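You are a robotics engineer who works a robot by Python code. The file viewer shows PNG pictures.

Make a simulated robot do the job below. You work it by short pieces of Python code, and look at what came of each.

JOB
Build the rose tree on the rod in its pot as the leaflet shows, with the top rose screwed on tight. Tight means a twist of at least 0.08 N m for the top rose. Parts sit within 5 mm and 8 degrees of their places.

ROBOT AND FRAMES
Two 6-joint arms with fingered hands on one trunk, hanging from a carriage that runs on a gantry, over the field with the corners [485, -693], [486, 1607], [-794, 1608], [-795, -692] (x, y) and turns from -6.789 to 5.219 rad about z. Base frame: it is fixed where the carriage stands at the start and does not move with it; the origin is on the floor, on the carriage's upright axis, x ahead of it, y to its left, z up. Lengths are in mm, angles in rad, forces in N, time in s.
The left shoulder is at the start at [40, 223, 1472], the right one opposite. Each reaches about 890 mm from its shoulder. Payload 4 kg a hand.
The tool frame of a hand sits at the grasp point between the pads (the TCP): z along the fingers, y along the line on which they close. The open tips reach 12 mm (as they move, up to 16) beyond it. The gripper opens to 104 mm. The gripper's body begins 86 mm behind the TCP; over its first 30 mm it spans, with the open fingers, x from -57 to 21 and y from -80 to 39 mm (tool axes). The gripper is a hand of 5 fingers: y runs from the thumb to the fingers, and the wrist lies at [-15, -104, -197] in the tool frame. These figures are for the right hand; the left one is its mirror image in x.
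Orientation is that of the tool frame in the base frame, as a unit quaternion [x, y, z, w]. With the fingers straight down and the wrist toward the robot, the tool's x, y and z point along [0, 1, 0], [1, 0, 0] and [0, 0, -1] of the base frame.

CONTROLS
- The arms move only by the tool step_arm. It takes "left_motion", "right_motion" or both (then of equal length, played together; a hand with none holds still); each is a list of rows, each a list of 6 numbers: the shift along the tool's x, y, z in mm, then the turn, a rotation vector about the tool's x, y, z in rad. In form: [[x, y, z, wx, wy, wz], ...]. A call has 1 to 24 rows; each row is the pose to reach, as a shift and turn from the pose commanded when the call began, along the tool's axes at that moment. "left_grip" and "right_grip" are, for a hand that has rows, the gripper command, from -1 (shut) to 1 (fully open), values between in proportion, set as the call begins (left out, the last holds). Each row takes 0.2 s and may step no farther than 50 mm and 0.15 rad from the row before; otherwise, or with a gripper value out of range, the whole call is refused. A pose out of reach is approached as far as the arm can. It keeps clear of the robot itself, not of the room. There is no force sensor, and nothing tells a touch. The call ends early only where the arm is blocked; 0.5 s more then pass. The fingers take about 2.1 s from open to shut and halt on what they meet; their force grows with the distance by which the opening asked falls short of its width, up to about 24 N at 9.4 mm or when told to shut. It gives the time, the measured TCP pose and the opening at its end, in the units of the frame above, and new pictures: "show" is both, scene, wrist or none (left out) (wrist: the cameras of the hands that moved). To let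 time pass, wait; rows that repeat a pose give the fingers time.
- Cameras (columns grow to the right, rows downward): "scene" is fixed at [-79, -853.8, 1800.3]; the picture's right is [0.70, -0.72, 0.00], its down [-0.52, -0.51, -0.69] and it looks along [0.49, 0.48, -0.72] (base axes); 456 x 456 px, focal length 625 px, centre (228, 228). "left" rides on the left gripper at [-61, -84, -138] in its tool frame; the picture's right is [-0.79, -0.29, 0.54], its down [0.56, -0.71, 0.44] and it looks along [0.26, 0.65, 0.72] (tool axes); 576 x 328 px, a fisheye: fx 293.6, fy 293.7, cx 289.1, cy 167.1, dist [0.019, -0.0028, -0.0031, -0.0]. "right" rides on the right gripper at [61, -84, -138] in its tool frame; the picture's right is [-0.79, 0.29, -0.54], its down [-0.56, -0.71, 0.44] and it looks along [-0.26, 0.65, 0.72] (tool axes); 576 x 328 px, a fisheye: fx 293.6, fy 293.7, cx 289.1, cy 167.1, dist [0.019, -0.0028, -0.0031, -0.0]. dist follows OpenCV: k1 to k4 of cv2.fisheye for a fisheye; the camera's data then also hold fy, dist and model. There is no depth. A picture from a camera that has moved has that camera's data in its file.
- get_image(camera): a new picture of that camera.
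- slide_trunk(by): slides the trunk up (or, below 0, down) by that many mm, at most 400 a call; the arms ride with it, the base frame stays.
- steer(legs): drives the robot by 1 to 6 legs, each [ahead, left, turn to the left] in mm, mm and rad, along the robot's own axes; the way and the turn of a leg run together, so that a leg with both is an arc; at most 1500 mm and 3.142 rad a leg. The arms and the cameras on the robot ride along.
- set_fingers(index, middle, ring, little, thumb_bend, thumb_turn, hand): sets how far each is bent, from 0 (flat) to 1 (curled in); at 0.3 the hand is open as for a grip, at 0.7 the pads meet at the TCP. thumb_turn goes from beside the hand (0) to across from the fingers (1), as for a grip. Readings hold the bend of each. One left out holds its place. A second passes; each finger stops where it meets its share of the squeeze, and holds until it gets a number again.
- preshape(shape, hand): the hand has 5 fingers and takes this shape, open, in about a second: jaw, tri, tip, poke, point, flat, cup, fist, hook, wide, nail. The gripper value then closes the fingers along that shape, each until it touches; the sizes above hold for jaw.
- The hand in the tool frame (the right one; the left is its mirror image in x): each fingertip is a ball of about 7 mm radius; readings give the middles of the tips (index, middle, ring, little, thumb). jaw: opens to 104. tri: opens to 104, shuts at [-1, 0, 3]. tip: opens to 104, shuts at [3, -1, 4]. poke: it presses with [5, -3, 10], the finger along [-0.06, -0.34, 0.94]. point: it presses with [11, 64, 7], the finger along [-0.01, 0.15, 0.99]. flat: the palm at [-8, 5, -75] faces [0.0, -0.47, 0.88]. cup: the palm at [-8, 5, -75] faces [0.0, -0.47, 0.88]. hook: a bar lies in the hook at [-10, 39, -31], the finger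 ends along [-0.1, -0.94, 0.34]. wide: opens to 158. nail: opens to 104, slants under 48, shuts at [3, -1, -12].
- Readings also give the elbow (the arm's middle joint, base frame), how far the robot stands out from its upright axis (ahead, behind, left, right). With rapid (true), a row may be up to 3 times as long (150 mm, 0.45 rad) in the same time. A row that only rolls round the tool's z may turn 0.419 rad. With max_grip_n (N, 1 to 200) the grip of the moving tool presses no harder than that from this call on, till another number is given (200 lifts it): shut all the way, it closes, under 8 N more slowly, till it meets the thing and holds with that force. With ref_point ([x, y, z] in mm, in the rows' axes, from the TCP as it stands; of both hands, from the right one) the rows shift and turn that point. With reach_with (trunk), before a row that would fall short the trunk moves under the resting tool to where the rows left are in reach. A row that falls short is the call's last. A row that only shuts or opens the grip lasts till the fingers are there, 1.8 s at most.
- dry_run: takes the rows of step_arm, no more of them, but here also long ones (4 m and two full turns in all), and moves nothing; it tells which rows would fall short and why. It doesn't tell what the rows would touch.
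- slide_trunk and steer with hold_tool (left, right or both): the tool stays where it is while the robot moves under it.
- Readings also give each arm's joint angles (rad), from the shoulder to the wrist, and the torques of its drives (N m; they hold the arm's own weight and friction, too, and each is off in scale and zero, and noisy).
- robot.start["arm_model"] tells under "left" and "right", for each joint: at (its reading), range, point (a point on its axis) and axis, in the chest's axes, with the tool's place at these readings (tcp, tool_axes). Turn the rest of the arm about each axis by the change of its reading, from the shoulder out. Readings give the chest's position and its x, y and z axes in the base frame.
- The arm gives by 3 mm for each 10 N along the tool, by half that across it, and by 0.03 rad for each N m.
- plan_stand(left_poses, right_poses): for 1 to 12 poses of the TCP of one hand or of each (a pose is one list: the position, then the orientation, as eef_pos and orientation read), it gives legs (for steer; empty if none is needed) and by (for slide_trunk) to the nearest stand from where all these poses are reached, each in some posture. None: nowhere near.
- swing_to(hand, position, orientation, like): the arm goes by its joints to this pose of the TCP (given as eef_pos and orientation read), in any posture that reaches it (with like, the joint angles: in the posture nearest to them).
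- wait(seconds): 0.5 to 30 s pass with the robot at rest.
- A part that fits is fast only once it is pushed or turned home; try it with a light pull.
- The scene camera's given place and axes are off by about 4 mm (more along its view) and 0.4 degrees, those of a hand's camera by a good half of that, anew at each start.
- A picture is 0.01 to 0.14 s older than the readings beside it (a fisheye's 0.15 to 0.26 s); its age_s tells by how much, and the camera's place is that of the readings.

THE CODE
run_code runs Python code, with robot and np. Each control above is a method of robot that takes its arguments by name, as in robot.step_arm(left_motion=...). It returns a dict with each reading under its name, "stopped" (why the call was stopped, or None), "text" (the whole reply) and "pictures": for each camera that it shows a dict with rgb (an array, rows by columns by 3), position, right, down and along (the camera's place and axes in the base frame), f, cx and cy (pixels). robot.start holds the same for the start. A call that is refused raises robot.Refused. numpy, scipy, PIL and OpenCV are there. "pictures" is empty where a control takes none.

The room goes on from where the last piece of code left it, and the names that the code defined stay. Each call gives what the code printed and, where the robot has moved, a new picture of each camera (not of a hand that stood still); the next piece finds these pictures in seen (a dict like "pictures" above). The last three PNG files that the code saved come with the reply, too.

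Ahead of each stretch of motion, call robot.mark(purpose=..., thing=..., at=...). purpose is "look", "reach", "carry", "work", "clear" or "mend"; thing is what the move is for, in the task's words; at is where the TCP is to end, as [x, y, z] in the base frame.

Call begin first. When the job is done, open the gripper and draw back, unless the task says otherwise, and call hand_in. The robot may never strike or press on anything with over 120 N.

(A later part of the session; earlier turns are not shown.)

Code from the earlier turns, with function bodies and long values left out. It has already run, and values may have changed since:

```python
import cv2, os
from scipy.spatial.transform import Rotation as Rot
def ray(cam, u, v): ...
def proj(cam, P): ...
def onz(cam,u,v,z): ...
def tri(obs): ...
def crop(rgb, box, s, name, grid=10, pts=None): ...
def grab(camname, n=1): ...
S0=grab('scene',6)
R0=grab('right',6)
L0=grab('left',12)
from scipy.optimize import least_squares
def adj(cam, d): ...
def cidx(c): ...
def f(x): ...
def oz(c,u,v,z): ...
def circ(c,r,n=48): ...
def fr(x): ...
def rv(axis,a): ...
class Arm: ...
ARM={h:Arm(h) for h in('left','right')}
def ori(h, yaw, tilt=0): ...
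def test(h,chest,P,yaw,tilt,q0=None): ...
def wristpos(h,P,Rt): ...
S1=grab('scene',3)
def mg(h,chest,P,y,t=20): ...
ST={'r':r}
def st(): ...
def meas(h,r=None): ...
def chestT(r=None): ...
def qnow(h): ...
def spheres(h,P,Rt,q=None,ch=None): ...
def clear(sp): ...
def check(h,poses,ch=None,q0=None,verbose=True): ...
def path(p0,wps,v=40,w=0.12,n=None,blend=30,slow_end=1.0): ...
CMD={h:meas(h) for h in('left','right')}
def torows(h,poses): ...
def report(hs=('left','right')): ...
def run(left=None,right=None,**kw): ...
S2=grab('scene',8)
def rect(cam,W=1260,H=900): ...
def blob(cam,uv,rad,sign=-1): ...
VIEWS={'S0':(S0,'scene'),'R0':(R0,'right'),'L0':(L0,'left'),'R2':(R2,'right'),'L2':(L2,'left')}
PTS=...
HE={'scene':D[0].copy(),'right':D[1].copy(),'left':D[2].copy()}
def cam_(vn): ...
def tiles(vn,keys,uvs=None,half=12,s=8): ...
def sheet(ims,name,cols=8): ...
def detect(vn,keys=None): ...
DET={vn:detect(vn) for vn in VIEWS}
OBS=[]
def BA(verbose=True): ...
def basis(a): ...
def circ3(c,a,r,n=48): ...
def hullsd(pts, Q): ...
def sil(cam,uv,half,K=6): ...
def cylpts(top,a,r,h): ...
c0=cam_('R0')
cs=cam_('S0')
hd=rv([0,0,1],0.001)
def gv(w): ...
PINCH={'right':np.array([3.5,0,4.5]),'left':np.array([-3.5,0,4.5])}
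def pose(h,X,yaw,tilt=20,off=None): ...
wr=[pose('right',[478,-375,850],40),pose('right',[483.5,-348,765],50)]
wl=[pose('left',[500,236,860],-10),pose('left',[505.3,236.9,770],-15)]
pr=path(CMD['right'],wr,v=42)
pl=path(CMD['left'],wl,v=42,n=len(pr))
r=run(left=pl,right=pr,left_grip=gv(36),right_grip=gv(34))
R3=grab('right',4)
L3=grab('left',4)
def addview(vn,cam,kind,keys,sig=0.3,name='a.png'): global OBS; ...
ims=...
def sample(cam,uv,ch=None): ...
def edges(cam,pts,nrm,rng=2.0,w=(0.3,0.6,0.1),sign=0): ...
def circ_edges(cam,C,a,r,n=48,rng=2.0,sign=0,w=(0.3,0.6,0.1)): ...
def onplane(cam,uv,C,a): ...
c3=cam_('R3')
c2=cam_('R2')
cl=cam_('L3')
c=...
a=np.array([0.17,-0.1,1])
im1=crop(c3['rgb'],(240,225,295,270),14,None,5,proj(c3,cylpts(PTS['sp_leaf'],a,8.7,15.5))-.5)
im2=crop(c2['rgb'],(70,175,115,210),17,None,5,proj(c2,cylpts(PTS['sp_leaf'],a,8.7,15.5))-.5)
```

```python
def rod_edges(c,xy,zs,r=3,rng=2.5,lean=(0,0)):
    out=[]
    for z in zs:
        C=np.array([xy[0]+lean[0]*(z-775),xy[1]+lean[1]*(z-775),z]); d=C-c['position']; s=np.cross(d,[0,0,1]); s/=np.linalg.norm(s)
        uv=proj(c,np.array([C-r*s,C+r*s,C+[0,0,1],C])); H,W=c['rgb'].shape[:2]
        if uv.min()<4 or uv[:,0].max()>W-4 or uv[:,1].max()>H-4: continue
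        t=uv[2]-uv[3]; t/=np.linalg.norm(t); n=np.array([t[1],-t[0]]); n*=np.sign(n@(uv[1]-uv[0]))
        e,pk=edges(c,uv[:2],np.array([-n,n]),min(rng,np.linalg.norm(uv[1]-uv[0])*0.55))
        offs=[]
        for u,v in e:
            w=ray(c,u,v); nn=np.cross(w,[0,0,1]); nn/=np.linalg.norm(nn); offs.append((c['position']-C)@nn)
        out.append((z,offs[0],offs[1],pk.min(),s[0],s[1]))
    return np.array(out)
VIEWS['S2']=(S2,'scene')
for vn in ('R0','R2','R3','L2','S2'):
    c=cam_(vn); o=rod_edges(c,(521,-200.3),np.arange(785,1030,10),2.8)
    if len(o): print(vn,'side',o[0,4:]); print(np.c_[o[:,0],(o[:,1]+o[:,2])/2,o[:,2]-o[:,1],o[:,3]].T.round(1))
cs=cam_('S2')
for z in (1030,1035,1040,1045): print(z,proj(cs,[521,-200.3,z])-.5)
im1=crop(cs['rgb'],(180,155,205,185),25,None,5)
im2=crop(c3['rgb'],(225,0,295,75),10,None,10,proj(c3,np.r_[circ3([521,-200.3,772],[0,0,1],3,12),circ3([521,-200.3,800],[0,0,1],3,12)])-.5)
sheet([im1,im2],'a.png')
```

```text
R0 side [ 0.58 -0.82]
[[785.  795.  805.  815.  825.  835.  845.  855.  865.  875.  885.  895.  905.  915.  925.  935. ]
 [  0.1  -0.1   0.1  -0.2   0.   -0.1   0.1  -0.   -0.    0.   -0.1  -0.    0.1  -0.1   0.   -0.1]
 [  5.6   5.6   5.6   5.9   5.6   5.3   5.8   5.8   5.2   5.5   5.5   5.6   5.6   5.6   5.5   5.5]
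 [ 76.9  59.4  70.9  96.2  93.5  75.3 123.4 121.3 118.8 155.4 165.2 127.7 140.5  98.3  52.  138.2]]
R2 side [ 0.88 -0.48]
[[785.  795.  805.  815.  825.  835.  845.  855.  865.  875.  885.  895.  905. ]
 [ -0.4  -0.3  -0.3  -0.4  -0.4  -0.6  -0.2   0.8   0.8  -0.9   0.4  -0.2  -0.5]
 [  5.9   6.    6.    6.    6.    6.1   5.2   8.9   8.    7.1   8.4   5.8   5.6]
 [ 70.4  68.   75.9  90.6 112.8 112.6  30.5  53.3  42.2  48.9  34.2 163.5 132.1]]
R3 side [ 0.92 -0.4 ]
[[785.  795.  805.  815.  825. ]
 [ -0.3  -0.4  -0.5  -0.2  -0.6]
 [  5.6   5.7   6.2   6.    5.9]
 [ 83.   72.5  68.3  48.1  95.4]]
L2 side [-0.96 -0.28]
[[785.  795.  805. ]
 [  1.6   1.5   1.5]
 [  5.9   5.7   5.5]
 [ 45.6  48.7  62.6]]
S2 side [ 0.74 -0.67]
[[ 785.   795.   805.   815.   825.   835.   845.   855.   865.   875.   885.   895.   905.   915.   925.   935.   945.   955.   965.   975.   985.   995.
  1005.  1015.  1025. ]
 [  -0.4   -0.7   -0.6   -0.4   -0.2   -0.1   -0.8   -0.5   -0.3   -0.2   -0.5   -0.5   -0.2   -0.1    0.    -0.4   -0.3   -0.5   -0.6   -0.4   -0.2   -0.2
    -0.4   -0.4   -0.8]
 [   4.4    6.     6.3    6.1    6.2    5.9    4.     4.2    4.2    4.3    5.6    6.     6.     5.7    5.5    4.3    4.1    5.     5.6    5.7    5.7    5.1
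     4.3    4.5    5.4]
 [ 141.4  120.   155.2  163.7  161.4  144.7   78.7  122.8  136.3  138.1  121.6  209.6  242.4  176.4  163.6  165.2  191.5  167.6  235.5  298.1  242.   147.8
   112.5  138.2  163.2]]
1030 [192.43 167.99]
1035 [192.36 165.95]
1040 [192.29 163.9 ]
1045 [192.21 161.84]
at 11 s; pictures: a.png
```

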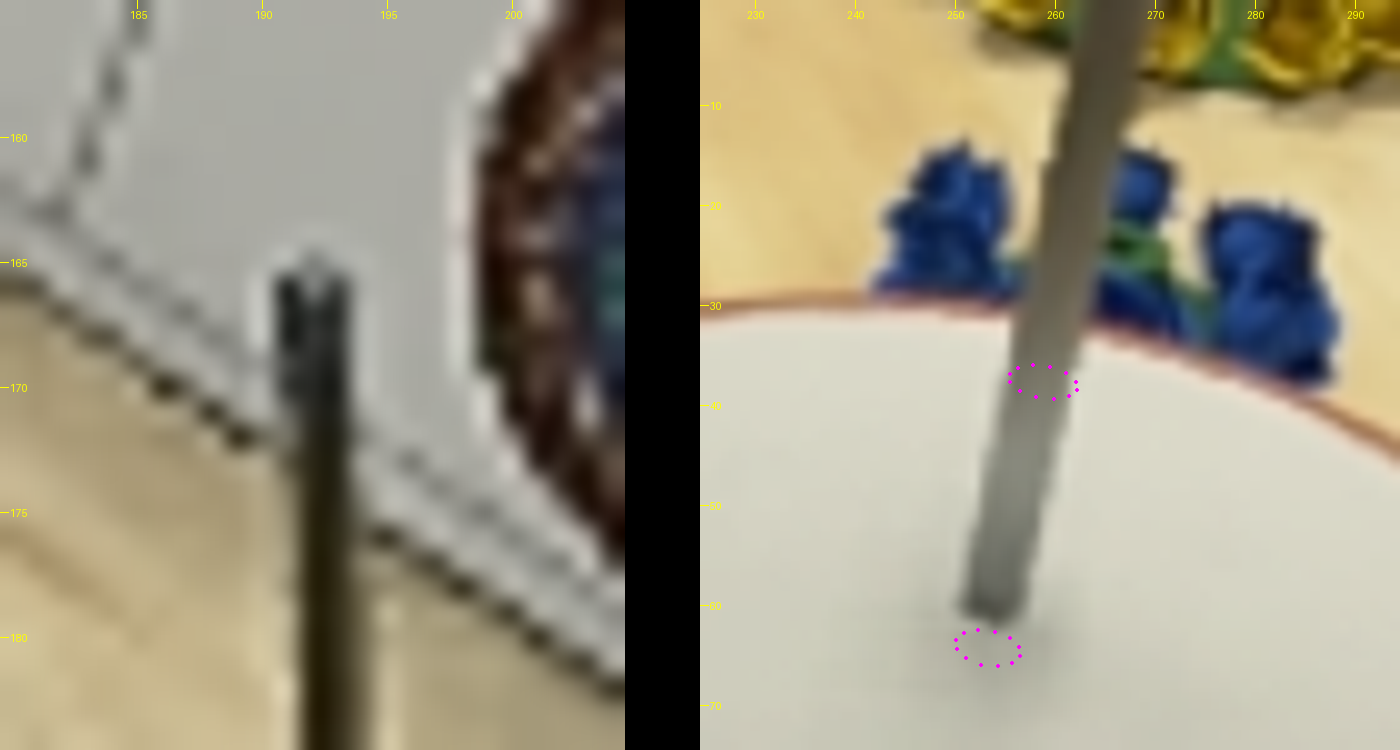

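```python
def camM(c): 
    U,_,Vt=np.linalg.svd(np.stack([c['right'],c['down'],c['along']],1)); return U@Vt
# given mount (tool -> camera), from readings
for h,cs_ in (('right',[(R0,robot.start),(R3,st())]),('left',[(L0,robot.start),(L3,st())])):
    for c,r_ in cs_:
        P,Rt=meas(h,r_); print(h,Rt.T@(c['position']-P),Rot.from_matrix(Rt.T@camM(c)).as_rotvec()*1000)
ims=[]
for h,vn in (('right','R3'),('left','L3')):
    P,Rt=meas(h); c=adj(VIEWS[vn][0],HE[h]); pts=[]
    for i in (0,4):
        C=P+Rt@np.array(st()[h+'_fingertips'][i]); pts.append(proj(c,circ3(C,C-c['position'],7,32))); pts.append(proj(c,C)[None])
    u0=230 if h=='right' else 265
    ims.append(crop(c['rgb'],(u0,170,u0+80,290),8,None,10,np.concatenate(pts)-.5))
sheet(ims,'a.png')
```

```text
right [  60.58  -83.59 -138.13] [-611.43  826.37 2455.21]
right [  59.31  -83.6  -138.01] [-612.41  829.65 2458.9 ]
left [ -61.31  -83.11 -137.2 ] [ -608.54  -826.04 -2458.97]
left [ -60.48  -83.71 -138.06] [ -614.89  -826.64 -2455.45]
at 11 s; pictures: a.png
```

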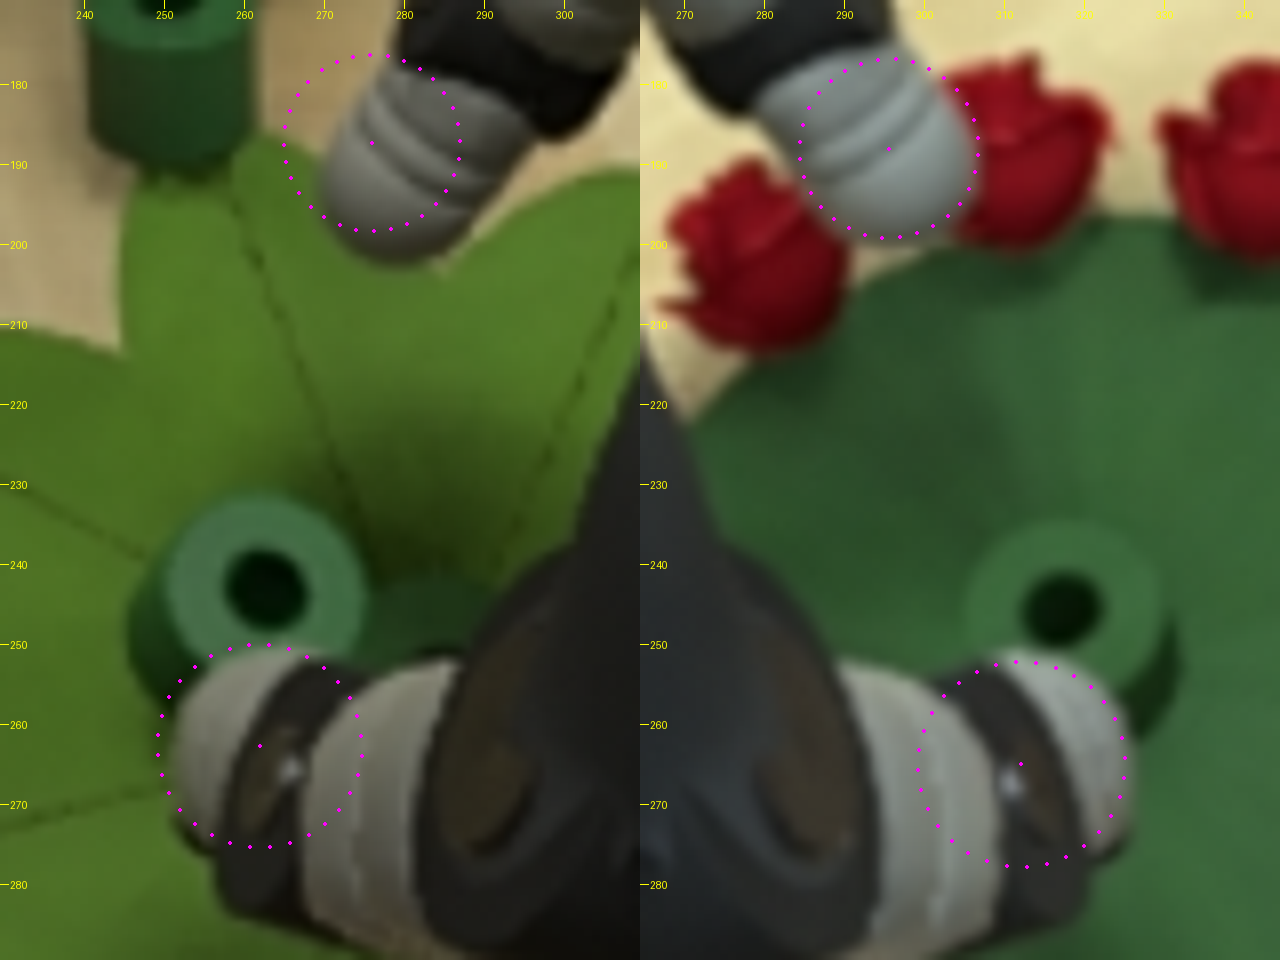

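```python
MOUNT={'right':(np.array([60.6,-83.6,-137.9]),Rot.from_rotvec([-.6118,.8272,2.4572]).as_matrix()),'left':(np.array([-60.6,-83.6,-137.9]),Rot.from_rotvec([-.6118,-.8272,-2.4572]).as_matrix())}
def toolfromcam(h,c):
    Rt=camM(c)@MOUNT[h][1].T; return np.array(c['position'])-Rt@MOUNT[h][0],Rt
for h in ('right','left'):
    print(h,'cmd',CMD[h][0],'reading',meas(h)[0])
    for nm,c in (('seen',seen[h]),('grab',VIEWS['R3' if h=='right' else 'L3'][0]),('new',grab(h))):
        P,Rt=toolfromcam(h,c); print('  ',nm,P,1000*Rot.from_matrix(Rt@CMD[h][1].T).as_rotvec())
    cc,Rc_=chestT(); p,Rt=ARM[h].fk(qnow(h)); print('   fk',Rc_@p+cc,1000*Rot.from_matrix(Rc_@Rt@CMD[h][1].T).as_rotvec())
print(robot.get_image(camera='right')['text'])
Rn=grab('right',2)
sheet([crop(x['rgb'],(230,170,310,290),6,None,10) for x in (seen['right'],R3,Rn)],'a.png')
```

```text
right cmd [ 487.2  -351.1   768.03] reading [ 486.4 -351.6  768.1]
   seen [ 487.49 -352.35  767.83] [ 2.07 -0.41 -5.09]
   grab [ 487.49 -352.35  767.83] [ 2.07 -0.41 -5.09]
   new [ 487.49 -352.35  767.83] [ 2.07 -0.41 -5.09]
   fk [ 486.93 -352.2   768.36] [ 0.96 -0.28 -3.08]
left cmd [506.55 241.56 773.03] reading [507.1 241.8 772.2]
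   seen [507.21 242.34 772.37] [-4.7  -3.87 -4.33]
   grab [507.21 242.34 772.37] [-4.7  -3.87 -4.33]
   new [507.21 242.34 772.37] [-4.7  -3.87 -4.33]
   fk [507.78 241.73 773.08] [-4.83 -2.91 -5.06]
taken
at 11 s; pictures: a.png
```

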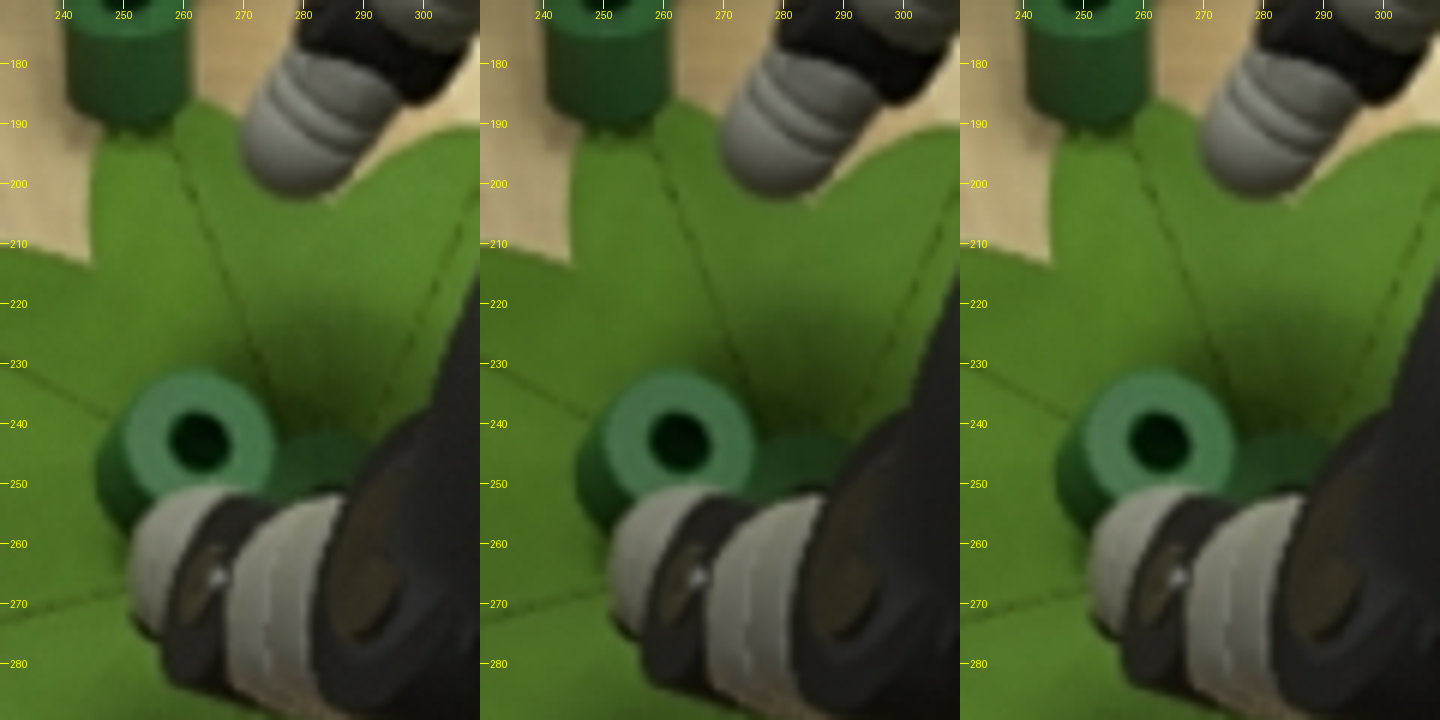

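```python
def tool(h,c=None): return toolfromcam(h,c or grab(h))
def corrected(h,tg,cur=None):
    P,Rt=cur or tool(h); return (CMD[h][0]+(tg[0]-P), tg[1]@Rt.T@CMD[h][1])
PINCH={'right':np.array([3.35,-0.3,3.6]),'left':np.array([-3.7,-0.6,3.6])}
tr=corrected('right',pose('right',[483.3,-348.9,729.6],50)); tl=corrected('left',pose('left',[504.6,234.6,728.6],-15))
pr=path(CMD['right'],[tr],n=4); pl=path(CMD['left'],[tl],n=4)
robot.mark(purpose='reach',thing='spacer standing on the leaf (right hand), red rose ring (left hand)',at=[float(x) for x in tr[0]])
r=run(left=pl,right=pr)
def show(h,c=None,extra=None,s=6,box=None):
    c=c or grab(h,3); cc=adj(c,HE[h]); box=box or ((215,160,335,290) if h=='right' else (241,160,361,290))
    return crop(c['rgb'],box,s,None,10,None if extra is None else proj(cc,extra)-.5)
for h in('right','left'):
    P,Rt=tool(h); print(h,'pinch at',P+Rt@PINCH[h])
sheet([show('right'),show('left')],'a.png')
```

```text
left pos [508.3 240.8 732.9] meas-cmd [2.56 2.59 1.52] rot mrad [ 3.77  0.03 -8.31] w 37.6 tips [-7.9, 24.4, 3.9] [-1.9, -26.4, 2.7]
right pos [ 489.2 -351.   738. ] meas-cmd [ 2.64 -0.76  5.97] rot mrad [5.27 2.04 0.55] w 34.8 tips [7.7, 22.5, 3.7] [1.5, -24.5, 3.1]
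t 12.7 stopped None chest [119.6, -71.5, 1423.2]
right pinch at [ 485.47 -347.84  735.67]
left pinch at [507.5  235.83 731.56]
at 13 s; pictures: scene, right, left, a.png
```

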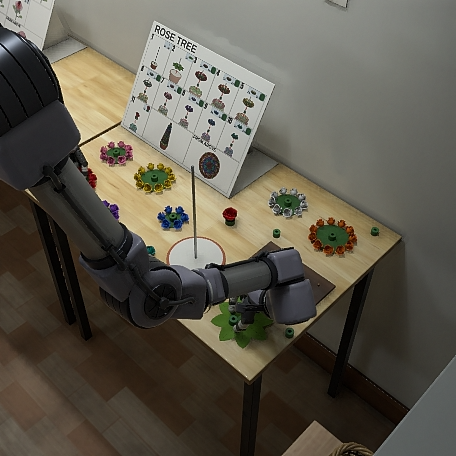

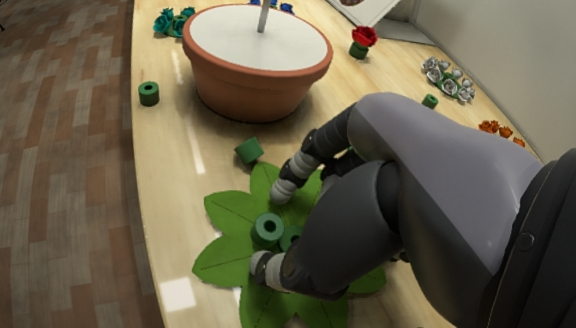

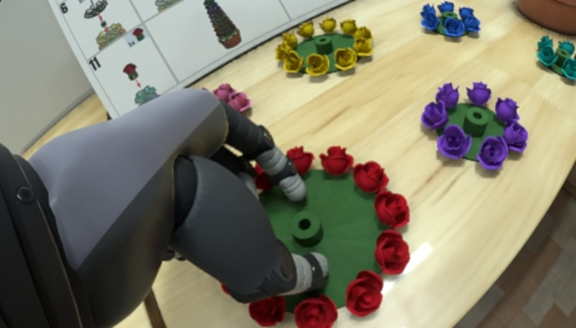

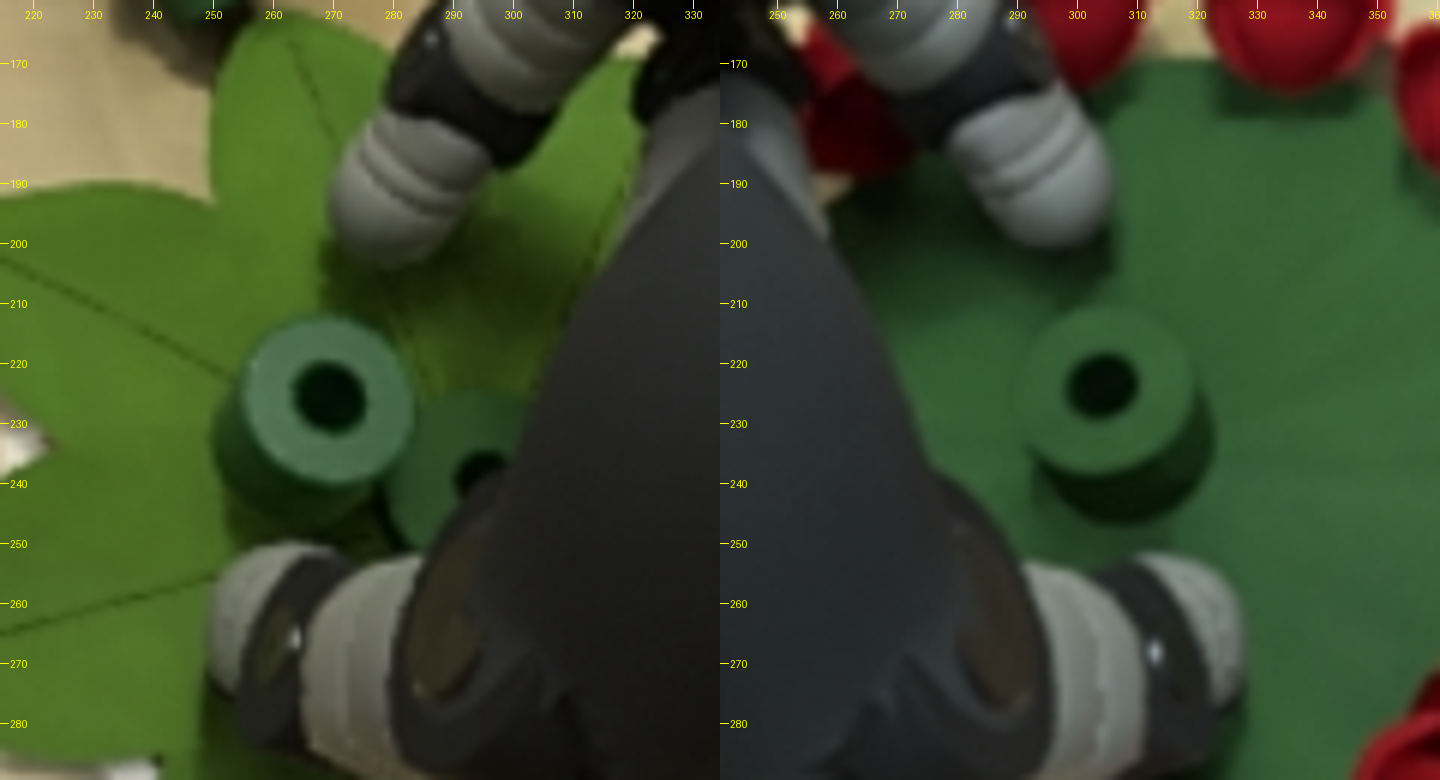

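```python
print(st()['text'])
R4=grab('right',5); L4=grab('left',5); S4=grab('scene',6)
VIEWS['R4']=(R4,'right'); VIEWS['L4']=(L4,'left')
for vn,ks in (('R4',['sp_leaf','sp_near','sp_mid']),('L4',['red','yellow','purple','blue'])):
    c=cam_(vn); d=detect(vn,ks); print(vn,{k:(d[k]-proj(c,PTS[k])).round(2) for k in d})
P,Rt=tool('right'); tips=np.array([P+Rt@np.array(t) for t in st()['right_fingertips']]); print(tips)
cs=adj(S4,HE['scene'])
crop(S4['rgb'],(205,285,295,350),14,'a.png',10,np.concatenate([proj(cs,circ3(C,C-cs['position'],7,16)) for C in tips])-.5)
crop(R4['rgb'],(185,125,345,328),6,'b.png',10)
cs=adj(S1,HE['scene']); ims=[]
for h,c0,box in (('right',R0,(175,295,215,340)),('left',L0,(140,110,200,155))):
    P,Rt=toolfromcam(h,c0); tips=np.array([P+Rt@np.array(t) for t in robot.start[h+'_fingertips']])
    ims.append(crop(S0['rgb'],box,14,None,10,np.concatenate([proj(cs,circ3(C,C-cs['position'],7,16)) for C in tips])-.5))
sheet(ims,'c.png')
```

```text
time: 12.7
left_eef_pos: [508.3, 240.8, 732.9]
left_orientation: [0.783, 0.599, -0.137, 0.101]
left_gripper_width: 37.6
left_shape: tip
left_bend: [0.57, 0.93, 0.95, 0.96, 0.55, 0.99]
left_fingertips: [[-7.9, 24.4, 3.9], [9.7, -3.7, -48.2], [25.8, -6.6, -54.7], [41.7, -10.6, -62.2], [-1.9, -26.4, 2.7]]
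left_joint angles: [-0.04, 0.312, 0.0, 1.213, 1.061, -0.792, -0.682]
left_joint torques: [5.46, 2.17, 1.04, 2.79, -0.58, 0.41, -0.08]
left_elbow: [175.5, 257.8, 1094.1]
right_eef_pos: [489.2, -351.0, 738.0]
right_orientation: [0.334, 0.926, 0.06, -0.165]
right_gripper_width: 34.8
right_shape: tip
right_bend: [0.57, 0.93, 0.95, 0.96, 0.56, 0.99]
right_fingertips: [[7.7, 22.5, 3.7], [-10.2, -4.8, -46.6], [-25.8, -8.2, -55.2], [-42.1, -10.5, -60.8], [1.5, -24.5, 3.1]]
right_joint angles: [0.147, 0.281, 0.0, 1.019, 1.079, -1.22, -1.21]
right_joint torques: [5.82, 4.87, 0.01, 3.05, -0.94, 0.96, -0.43]
right_elbow: [235.6, -387.6, 1101.8]
left joints allow a turn about the tool's z of: [0.698, -2.618]
right joints allow a turn about the tool's z of: [2.967, -0.349]
trunk travel left (down, up): [-595.0, 205.0]
robot x, y, heading: [116.1, -71.8, -0.008]
stands out: [453.0, 94.0, 474.0, 470.0]
chest position: [119.6, -71.5, 1423.2]
chest axes: [[1.0, -0.001, 0.0005], [0.001, 1.0, -0.0001], [-0.0005, 0.0001, 1.0]]
R4 {'sp_leaf': array([-0.59, -1.  ]), 'sp_near': array([-0.68, -0.68]), 'sp_mid': array([-1.11, -1.43])}
L4 {'red': array([-1.62, -1.58]), 'yellow': array([-0.89,  0.18]), 'purple': array([-1.56, -1.  ]), 'blue': array([-0.8 , -0.94])}
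[[ 496.85 -327.66  737.09]
 [ 505.71 -370.5   778.1 ]
 [ 517.09 -384.36  780.78]
 [ 528.89 -397.14  780.41]
 [ 471.49 -367.68  735.49]]
at 13 s; pictures: a.png, b.png, c.png
```

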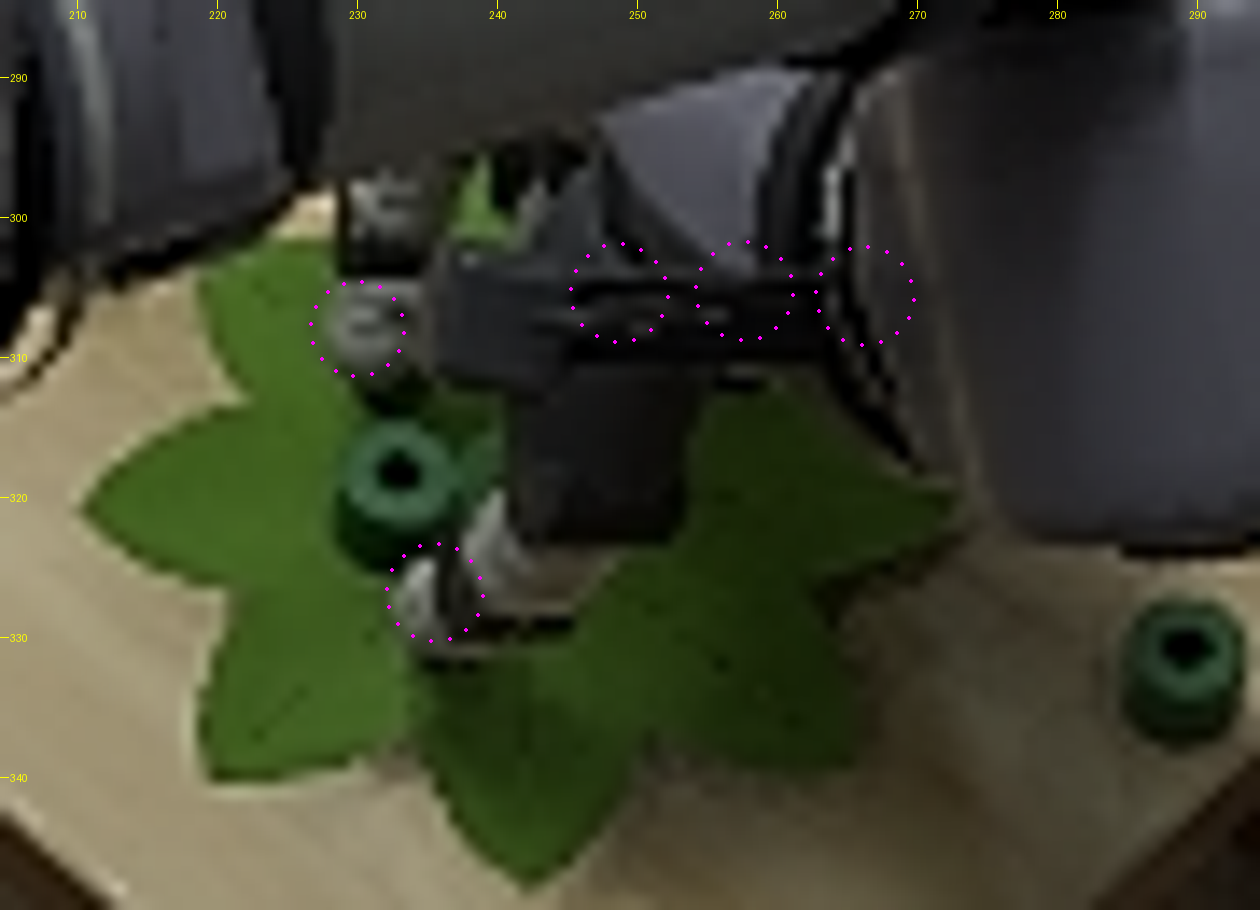

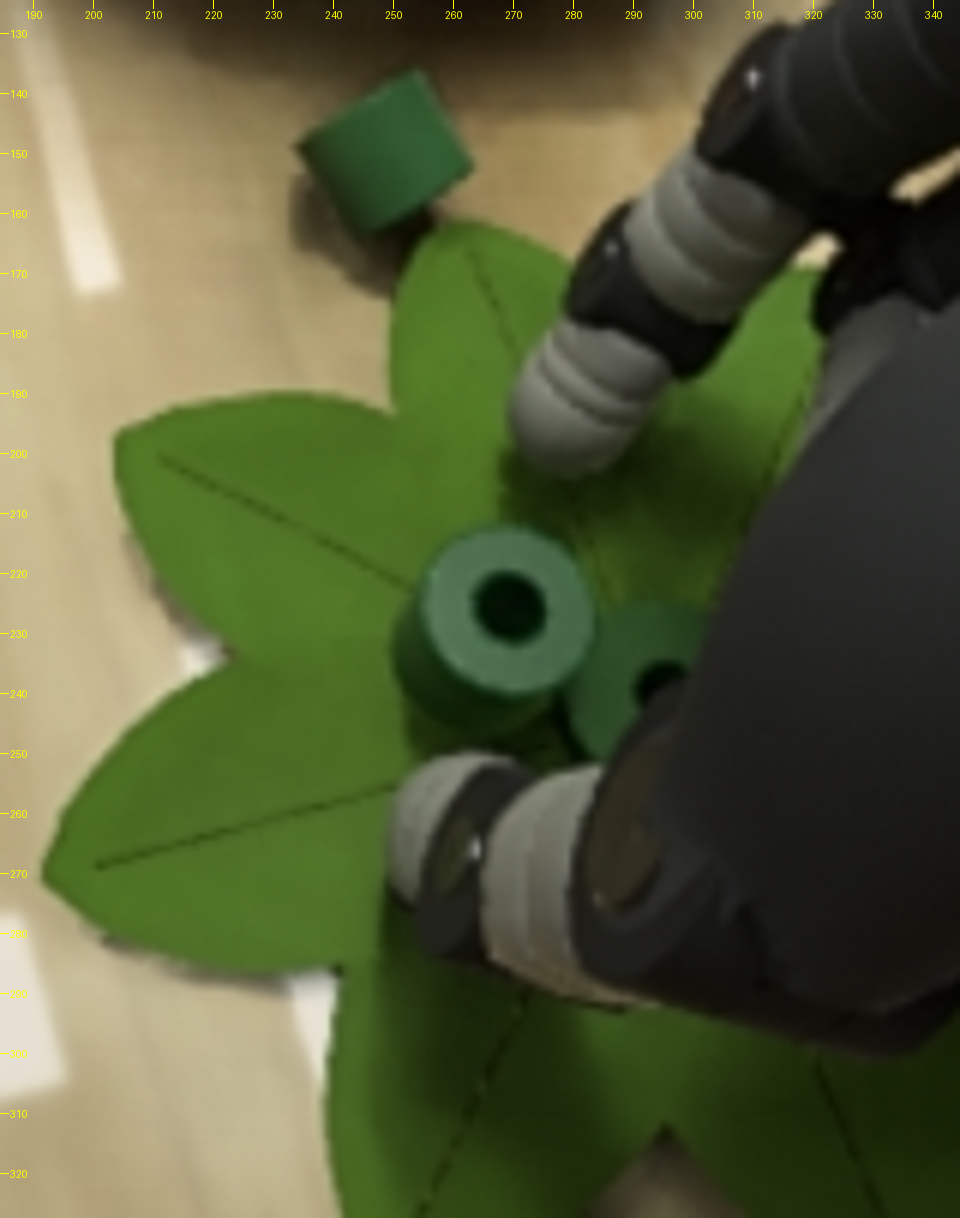

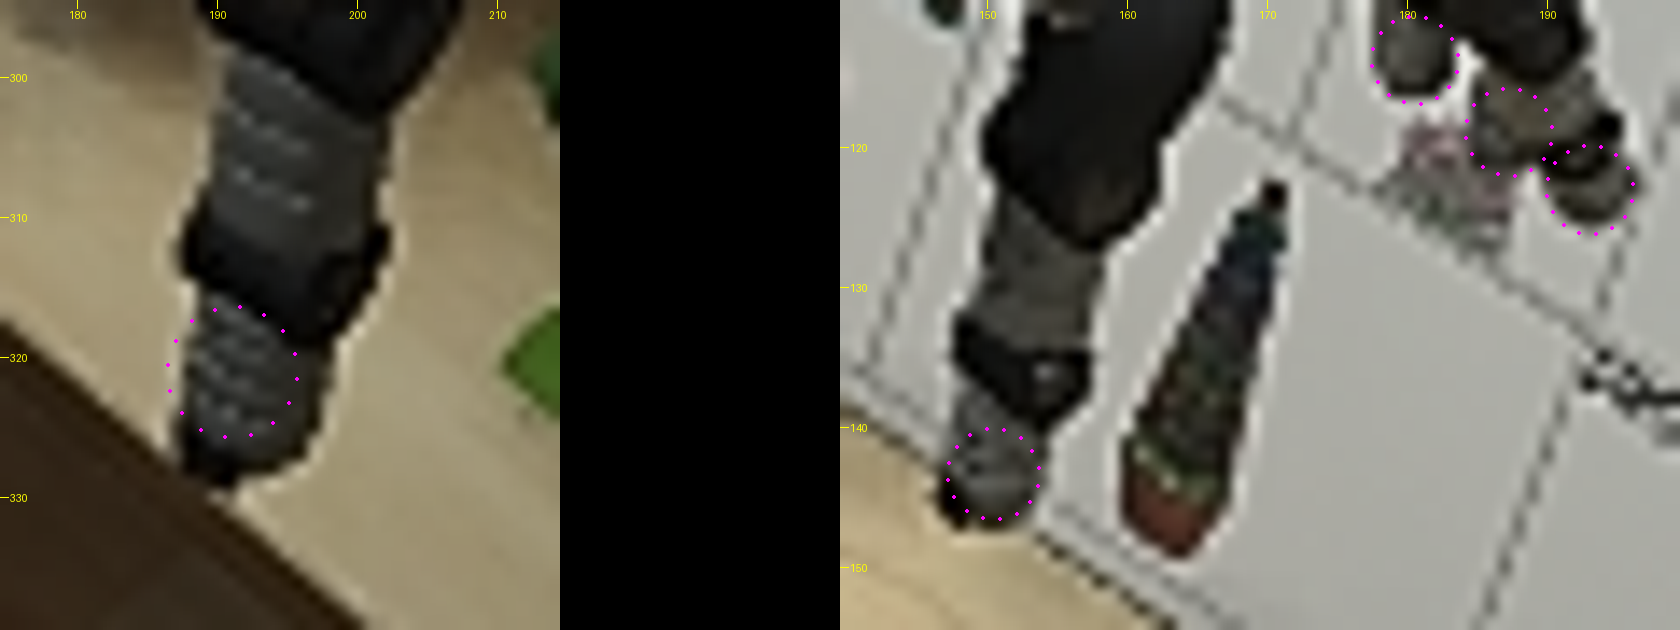

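```python
robot.mark(purpose='mend',thing='spacer standing on the leaf (right hand), red rose ring (left hand)',at=[486.5,-350.3,738.3])
def shift(h,d,n=1):
    P,Rt=CMD[h]; return [(P+np.array(d,float)*(i+1)/n,Rt) for i in range(n)]
r=run(left=shift('left',[0,0,3.2]),right=shift('right',[0,0,6.0]))
print(r['left_joint torques'],r['right_joint torques'])
R5=grab('right',4); L5=grab('left',4)
for h,c in(('right',R5),('left',L5)):
    P,Rt=tool(h,c); print(h,'pinch at',P+Rt@PINCH[h],'tool-cmd',P-CMD[h][0])
VIEWS['R5']=(R5,'right'); VIEWS['L5']=(L5,'left')
for vn,ks in (('R5',['sp_leaf','sp_near','sp_mid']),('L5',['red','yellow','purple','blue'])):
    c=cam_(vn); d=detect(vn,ks); print(vn,{k:(d[k]-proj(c,PTS[k])).round(2) for k in d})
sheet([show('right',R5),show('left',L5)],'a.png')
```

```text
left pos [506.2 240.3 734.1] meas-cmd [ 0.46  2.09 -0.48] rot mrad [ 3.77  0.03 -8.31] w 36.5 tips [-7.9, 24.4, 3.9] [-0.5, -26.2, 3.0]
right pos [ 485.  -349.9  737.8] meas-cmd [-1.56  0.34 -0.23] rot mrad [ 4.95  2.16 -1.3 ] w 32.8 tips [7.7, 22.5, 3.7] [-2.3, -23.9, 3.1]
t 13.3 stopped None chest [119.1, -71.4, 1422.4]
[7.06, 3.2, 1.02, 4.28, -0.32, 0.72, -0.05] [9.22, 7.19, -0.02, 5.77, 0.05, 0.22, -0.2]
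right pinch at [ 485.02 -347.31  735.24] tool-cmd [ 2.02  0.36 -0.57]
left pinch at [505.44 235.31 731.65] tool-cmd [ 1.53  1.47 -0.78]
R5 {'sp_leaf': array([-1.8 , -1.21]), 'sp_near': array([-0.07, -0.93]), 'sp_mid': array([-0.06, -1.4 ])}
L5 {'red': array([ 0.35, -0.65]), 'yellow': array([ 0.31, -0.85]), 'purple': array([ 0.55, -0.83]), 'blue': array([ 0.46, -1.11])}
at 13 s; pictures: scene, a.png
```

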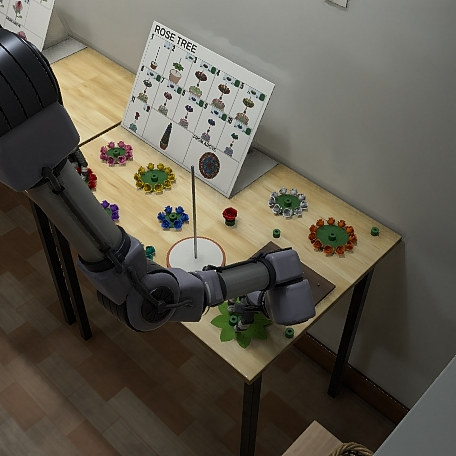

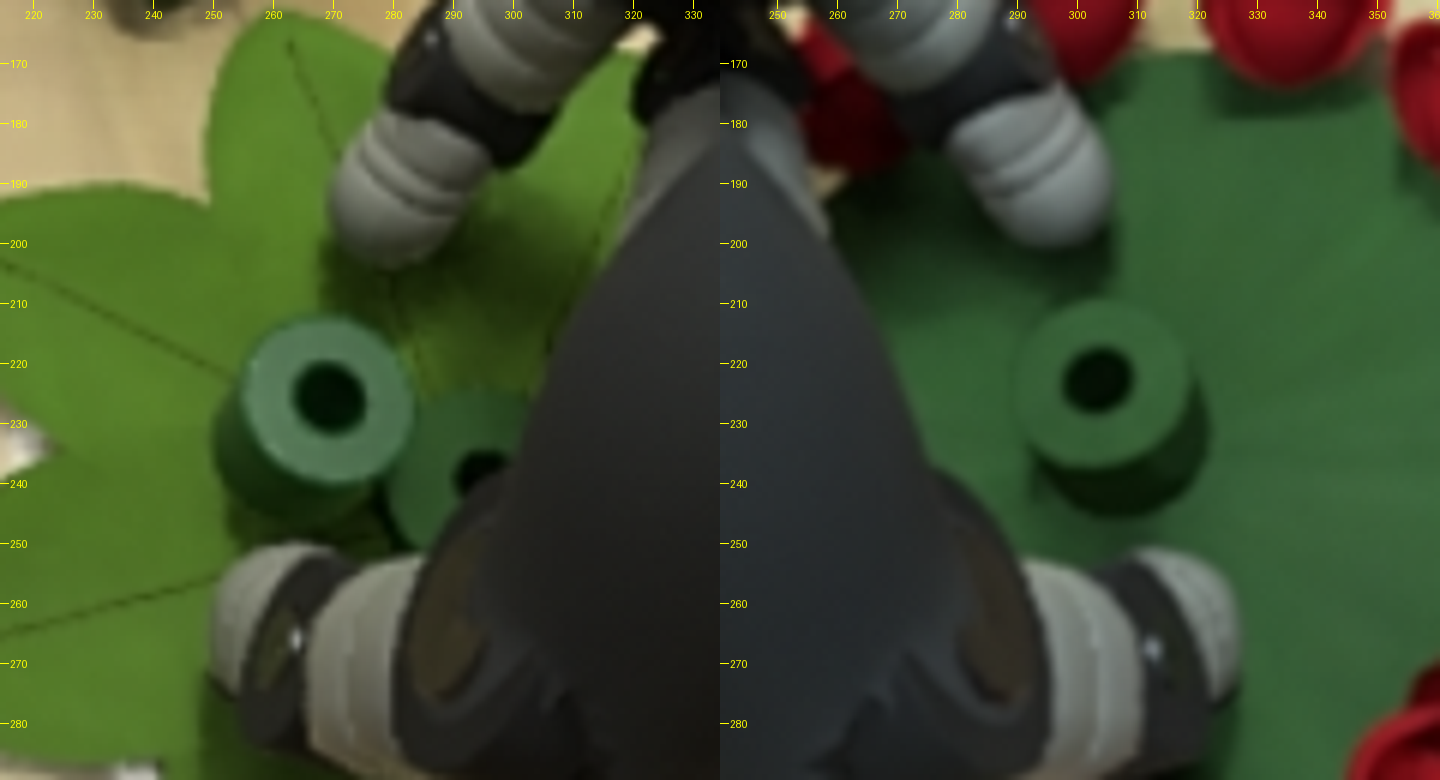

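```python
robot.mark(purpose='reach',thing='spacer standing on the leaf (right hand), red rose ring (left hand)',at=[486.5,-350.3,738.0])
r=run(left=shift('left',[0,0,0]),right=shift('right',[0,0,0]),left_grip=-1,right_grip=-1,max_grip_n=8)
print(r['left_joint torques'],r['right_joint torques'],r['left_bend'],r['right_bend'])
R6=grab('right',4); L6=grab('left',4); S6=grab('scene',4)
sheet([show('right',R6),show('left',L6)],'a.png')
crop(S6['rgb'],(205,285,295,350),12,'b.png',10)
```

```text
left pos [508.8 237.3 734.1] meas-cmd [ 3.06 -0.91 -0.48] rot mrad [ 3.14 -2.94 -9.39] w 11.9 tips [-7.3, 12.2, 3.6] [0.3, -15.9, 2.7]
right pos [ 485.4 -349.9  738. ] meas-cmd [-1.16  0.34 -0.03] rot mrad [4.6  0.19 0.43] w 9.5 tips [6.5, 9.7, 4.0] [-1.4, -14.8, 3.3]
t 15.4 stopped None chest [119.4, -71.5, 1422.8]
[6.25, 4.08, 1.18, 4.23, -0.47, 0.45, 0.04] [9.86, 6.48, 0.04, 5.49, 0.11, -0.11, -0.07] [0.65, 0.97, 0.99, 0.99, 0.65, 1.0] [0.67, 0.99, 1.0, 1.0, 0.65, 1.0]
at 15 s; pictures: scene, right, left, a.png, b.png
```

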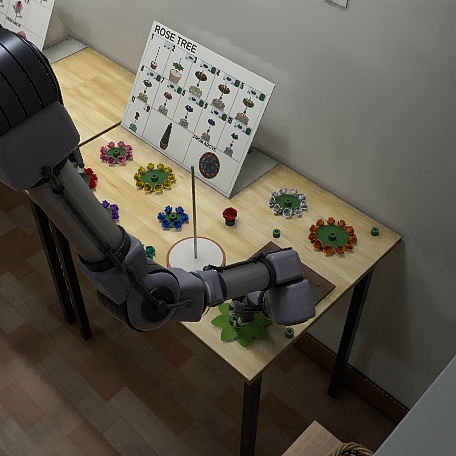

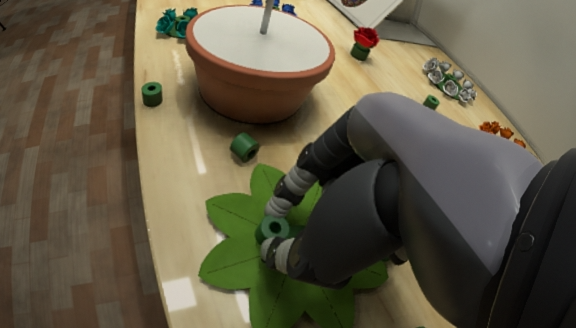

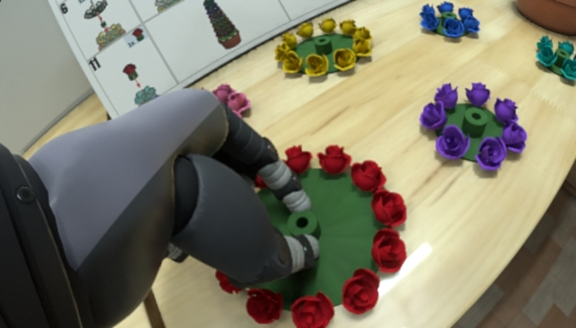

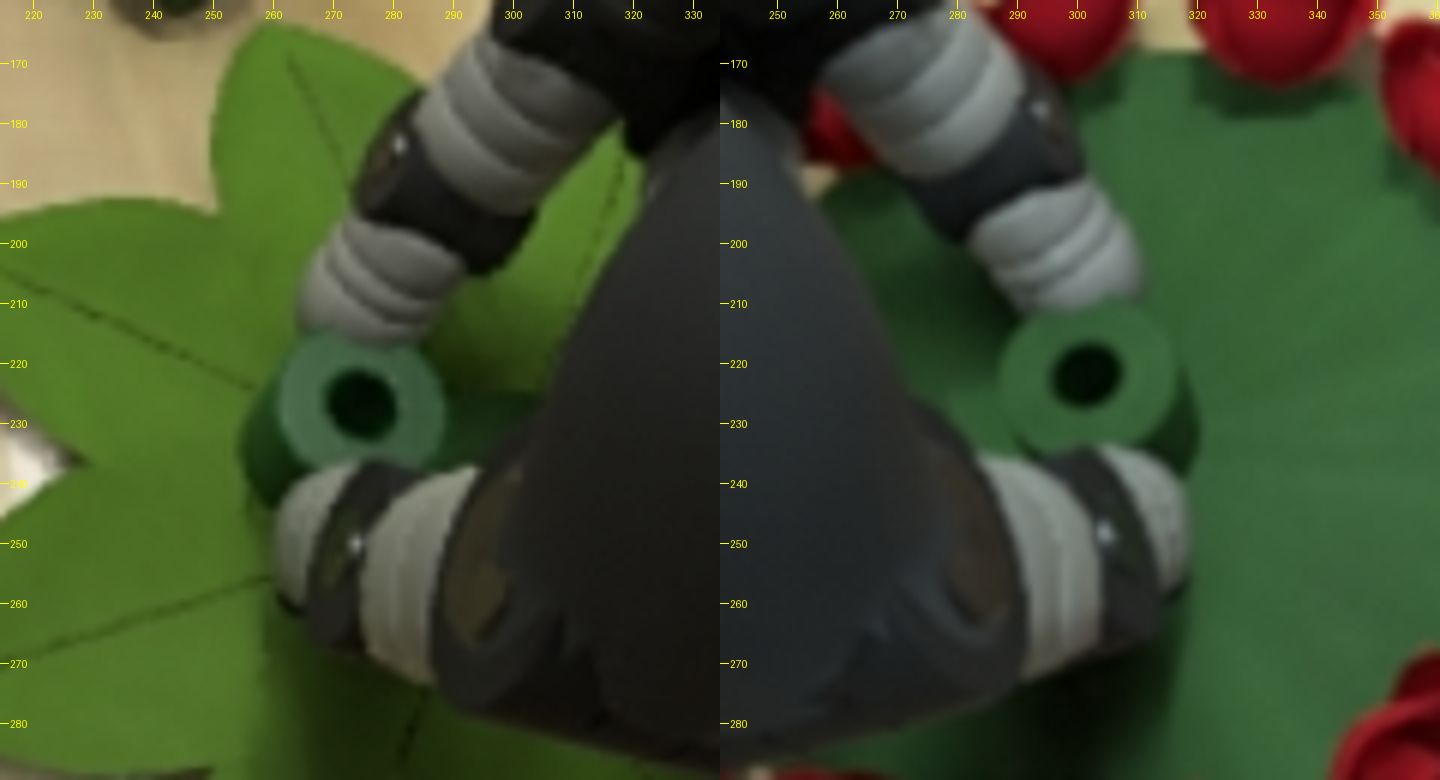

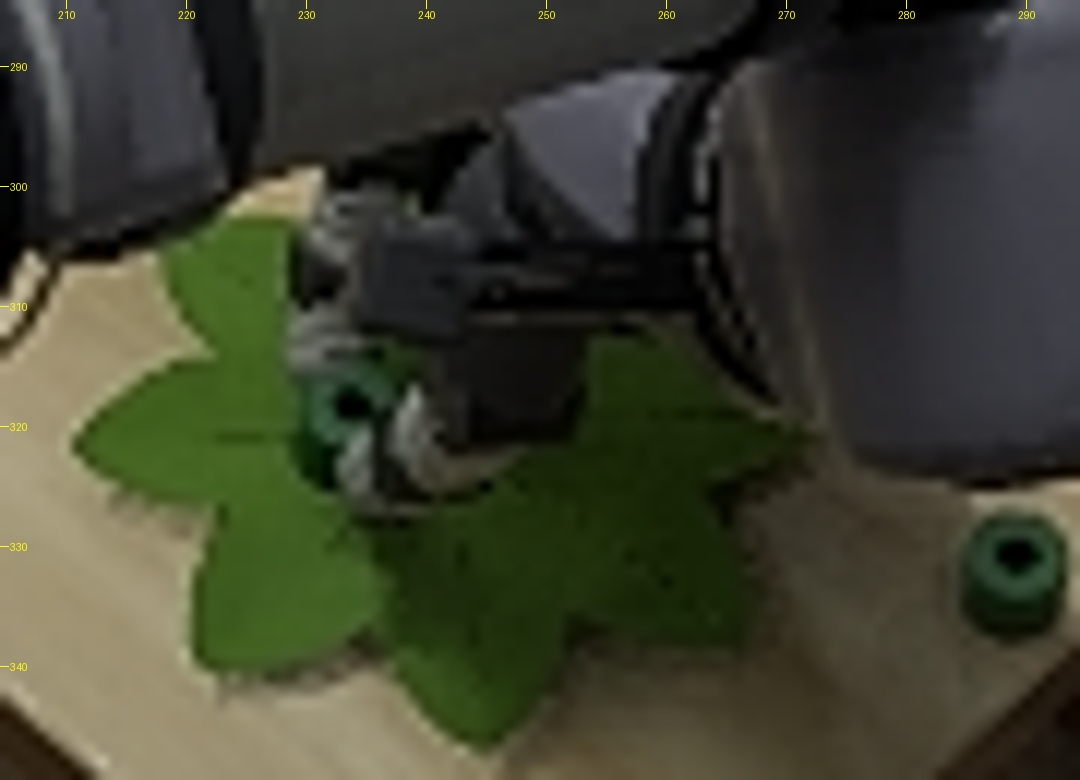

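```python
robot.mark(purpose='carry',thing='spacer from the leaf (right hand), red rose ring (left hand)',at=[486.5,-350.3,768.0])
def line(h,ds):
    P,Rt=CMD[h]; return [(P+np.array(d,float),Rt) for d in ds]
ds=[(0,0,5),(0,0,13),(0,0,22),(0,0,30)]
r=run(left=line('left',ds),right=line('right',ds))
R7=grab('right',4); L7=grab('left',4)
sheet([show('right',R7),show('left',L7)],'a.png')
```

```text
left pos [506.6 238.3 763.1] meas-cmd [ 0.86  0.09 -1.48] rot mrad [ 4.2  -7.53 -9.9 ] w 14.1 tips [-7.3, 12.2, 3.6] [0.3, -15.9, 2.7]
right pos [ 486.  -350.2  769.6] meas-cmd [-0.56  0.04  1.57] rot mrad [ 4.28  0.3  -1.42] w 9.6 tips [6.5, 9.7, 4.0] [-1.4, -14.8, 3.3]
t 16.7 stopped None chest [119.3, -71.4, 1422.7]
at 17 s; pictures: scene, right, left, a.png
```

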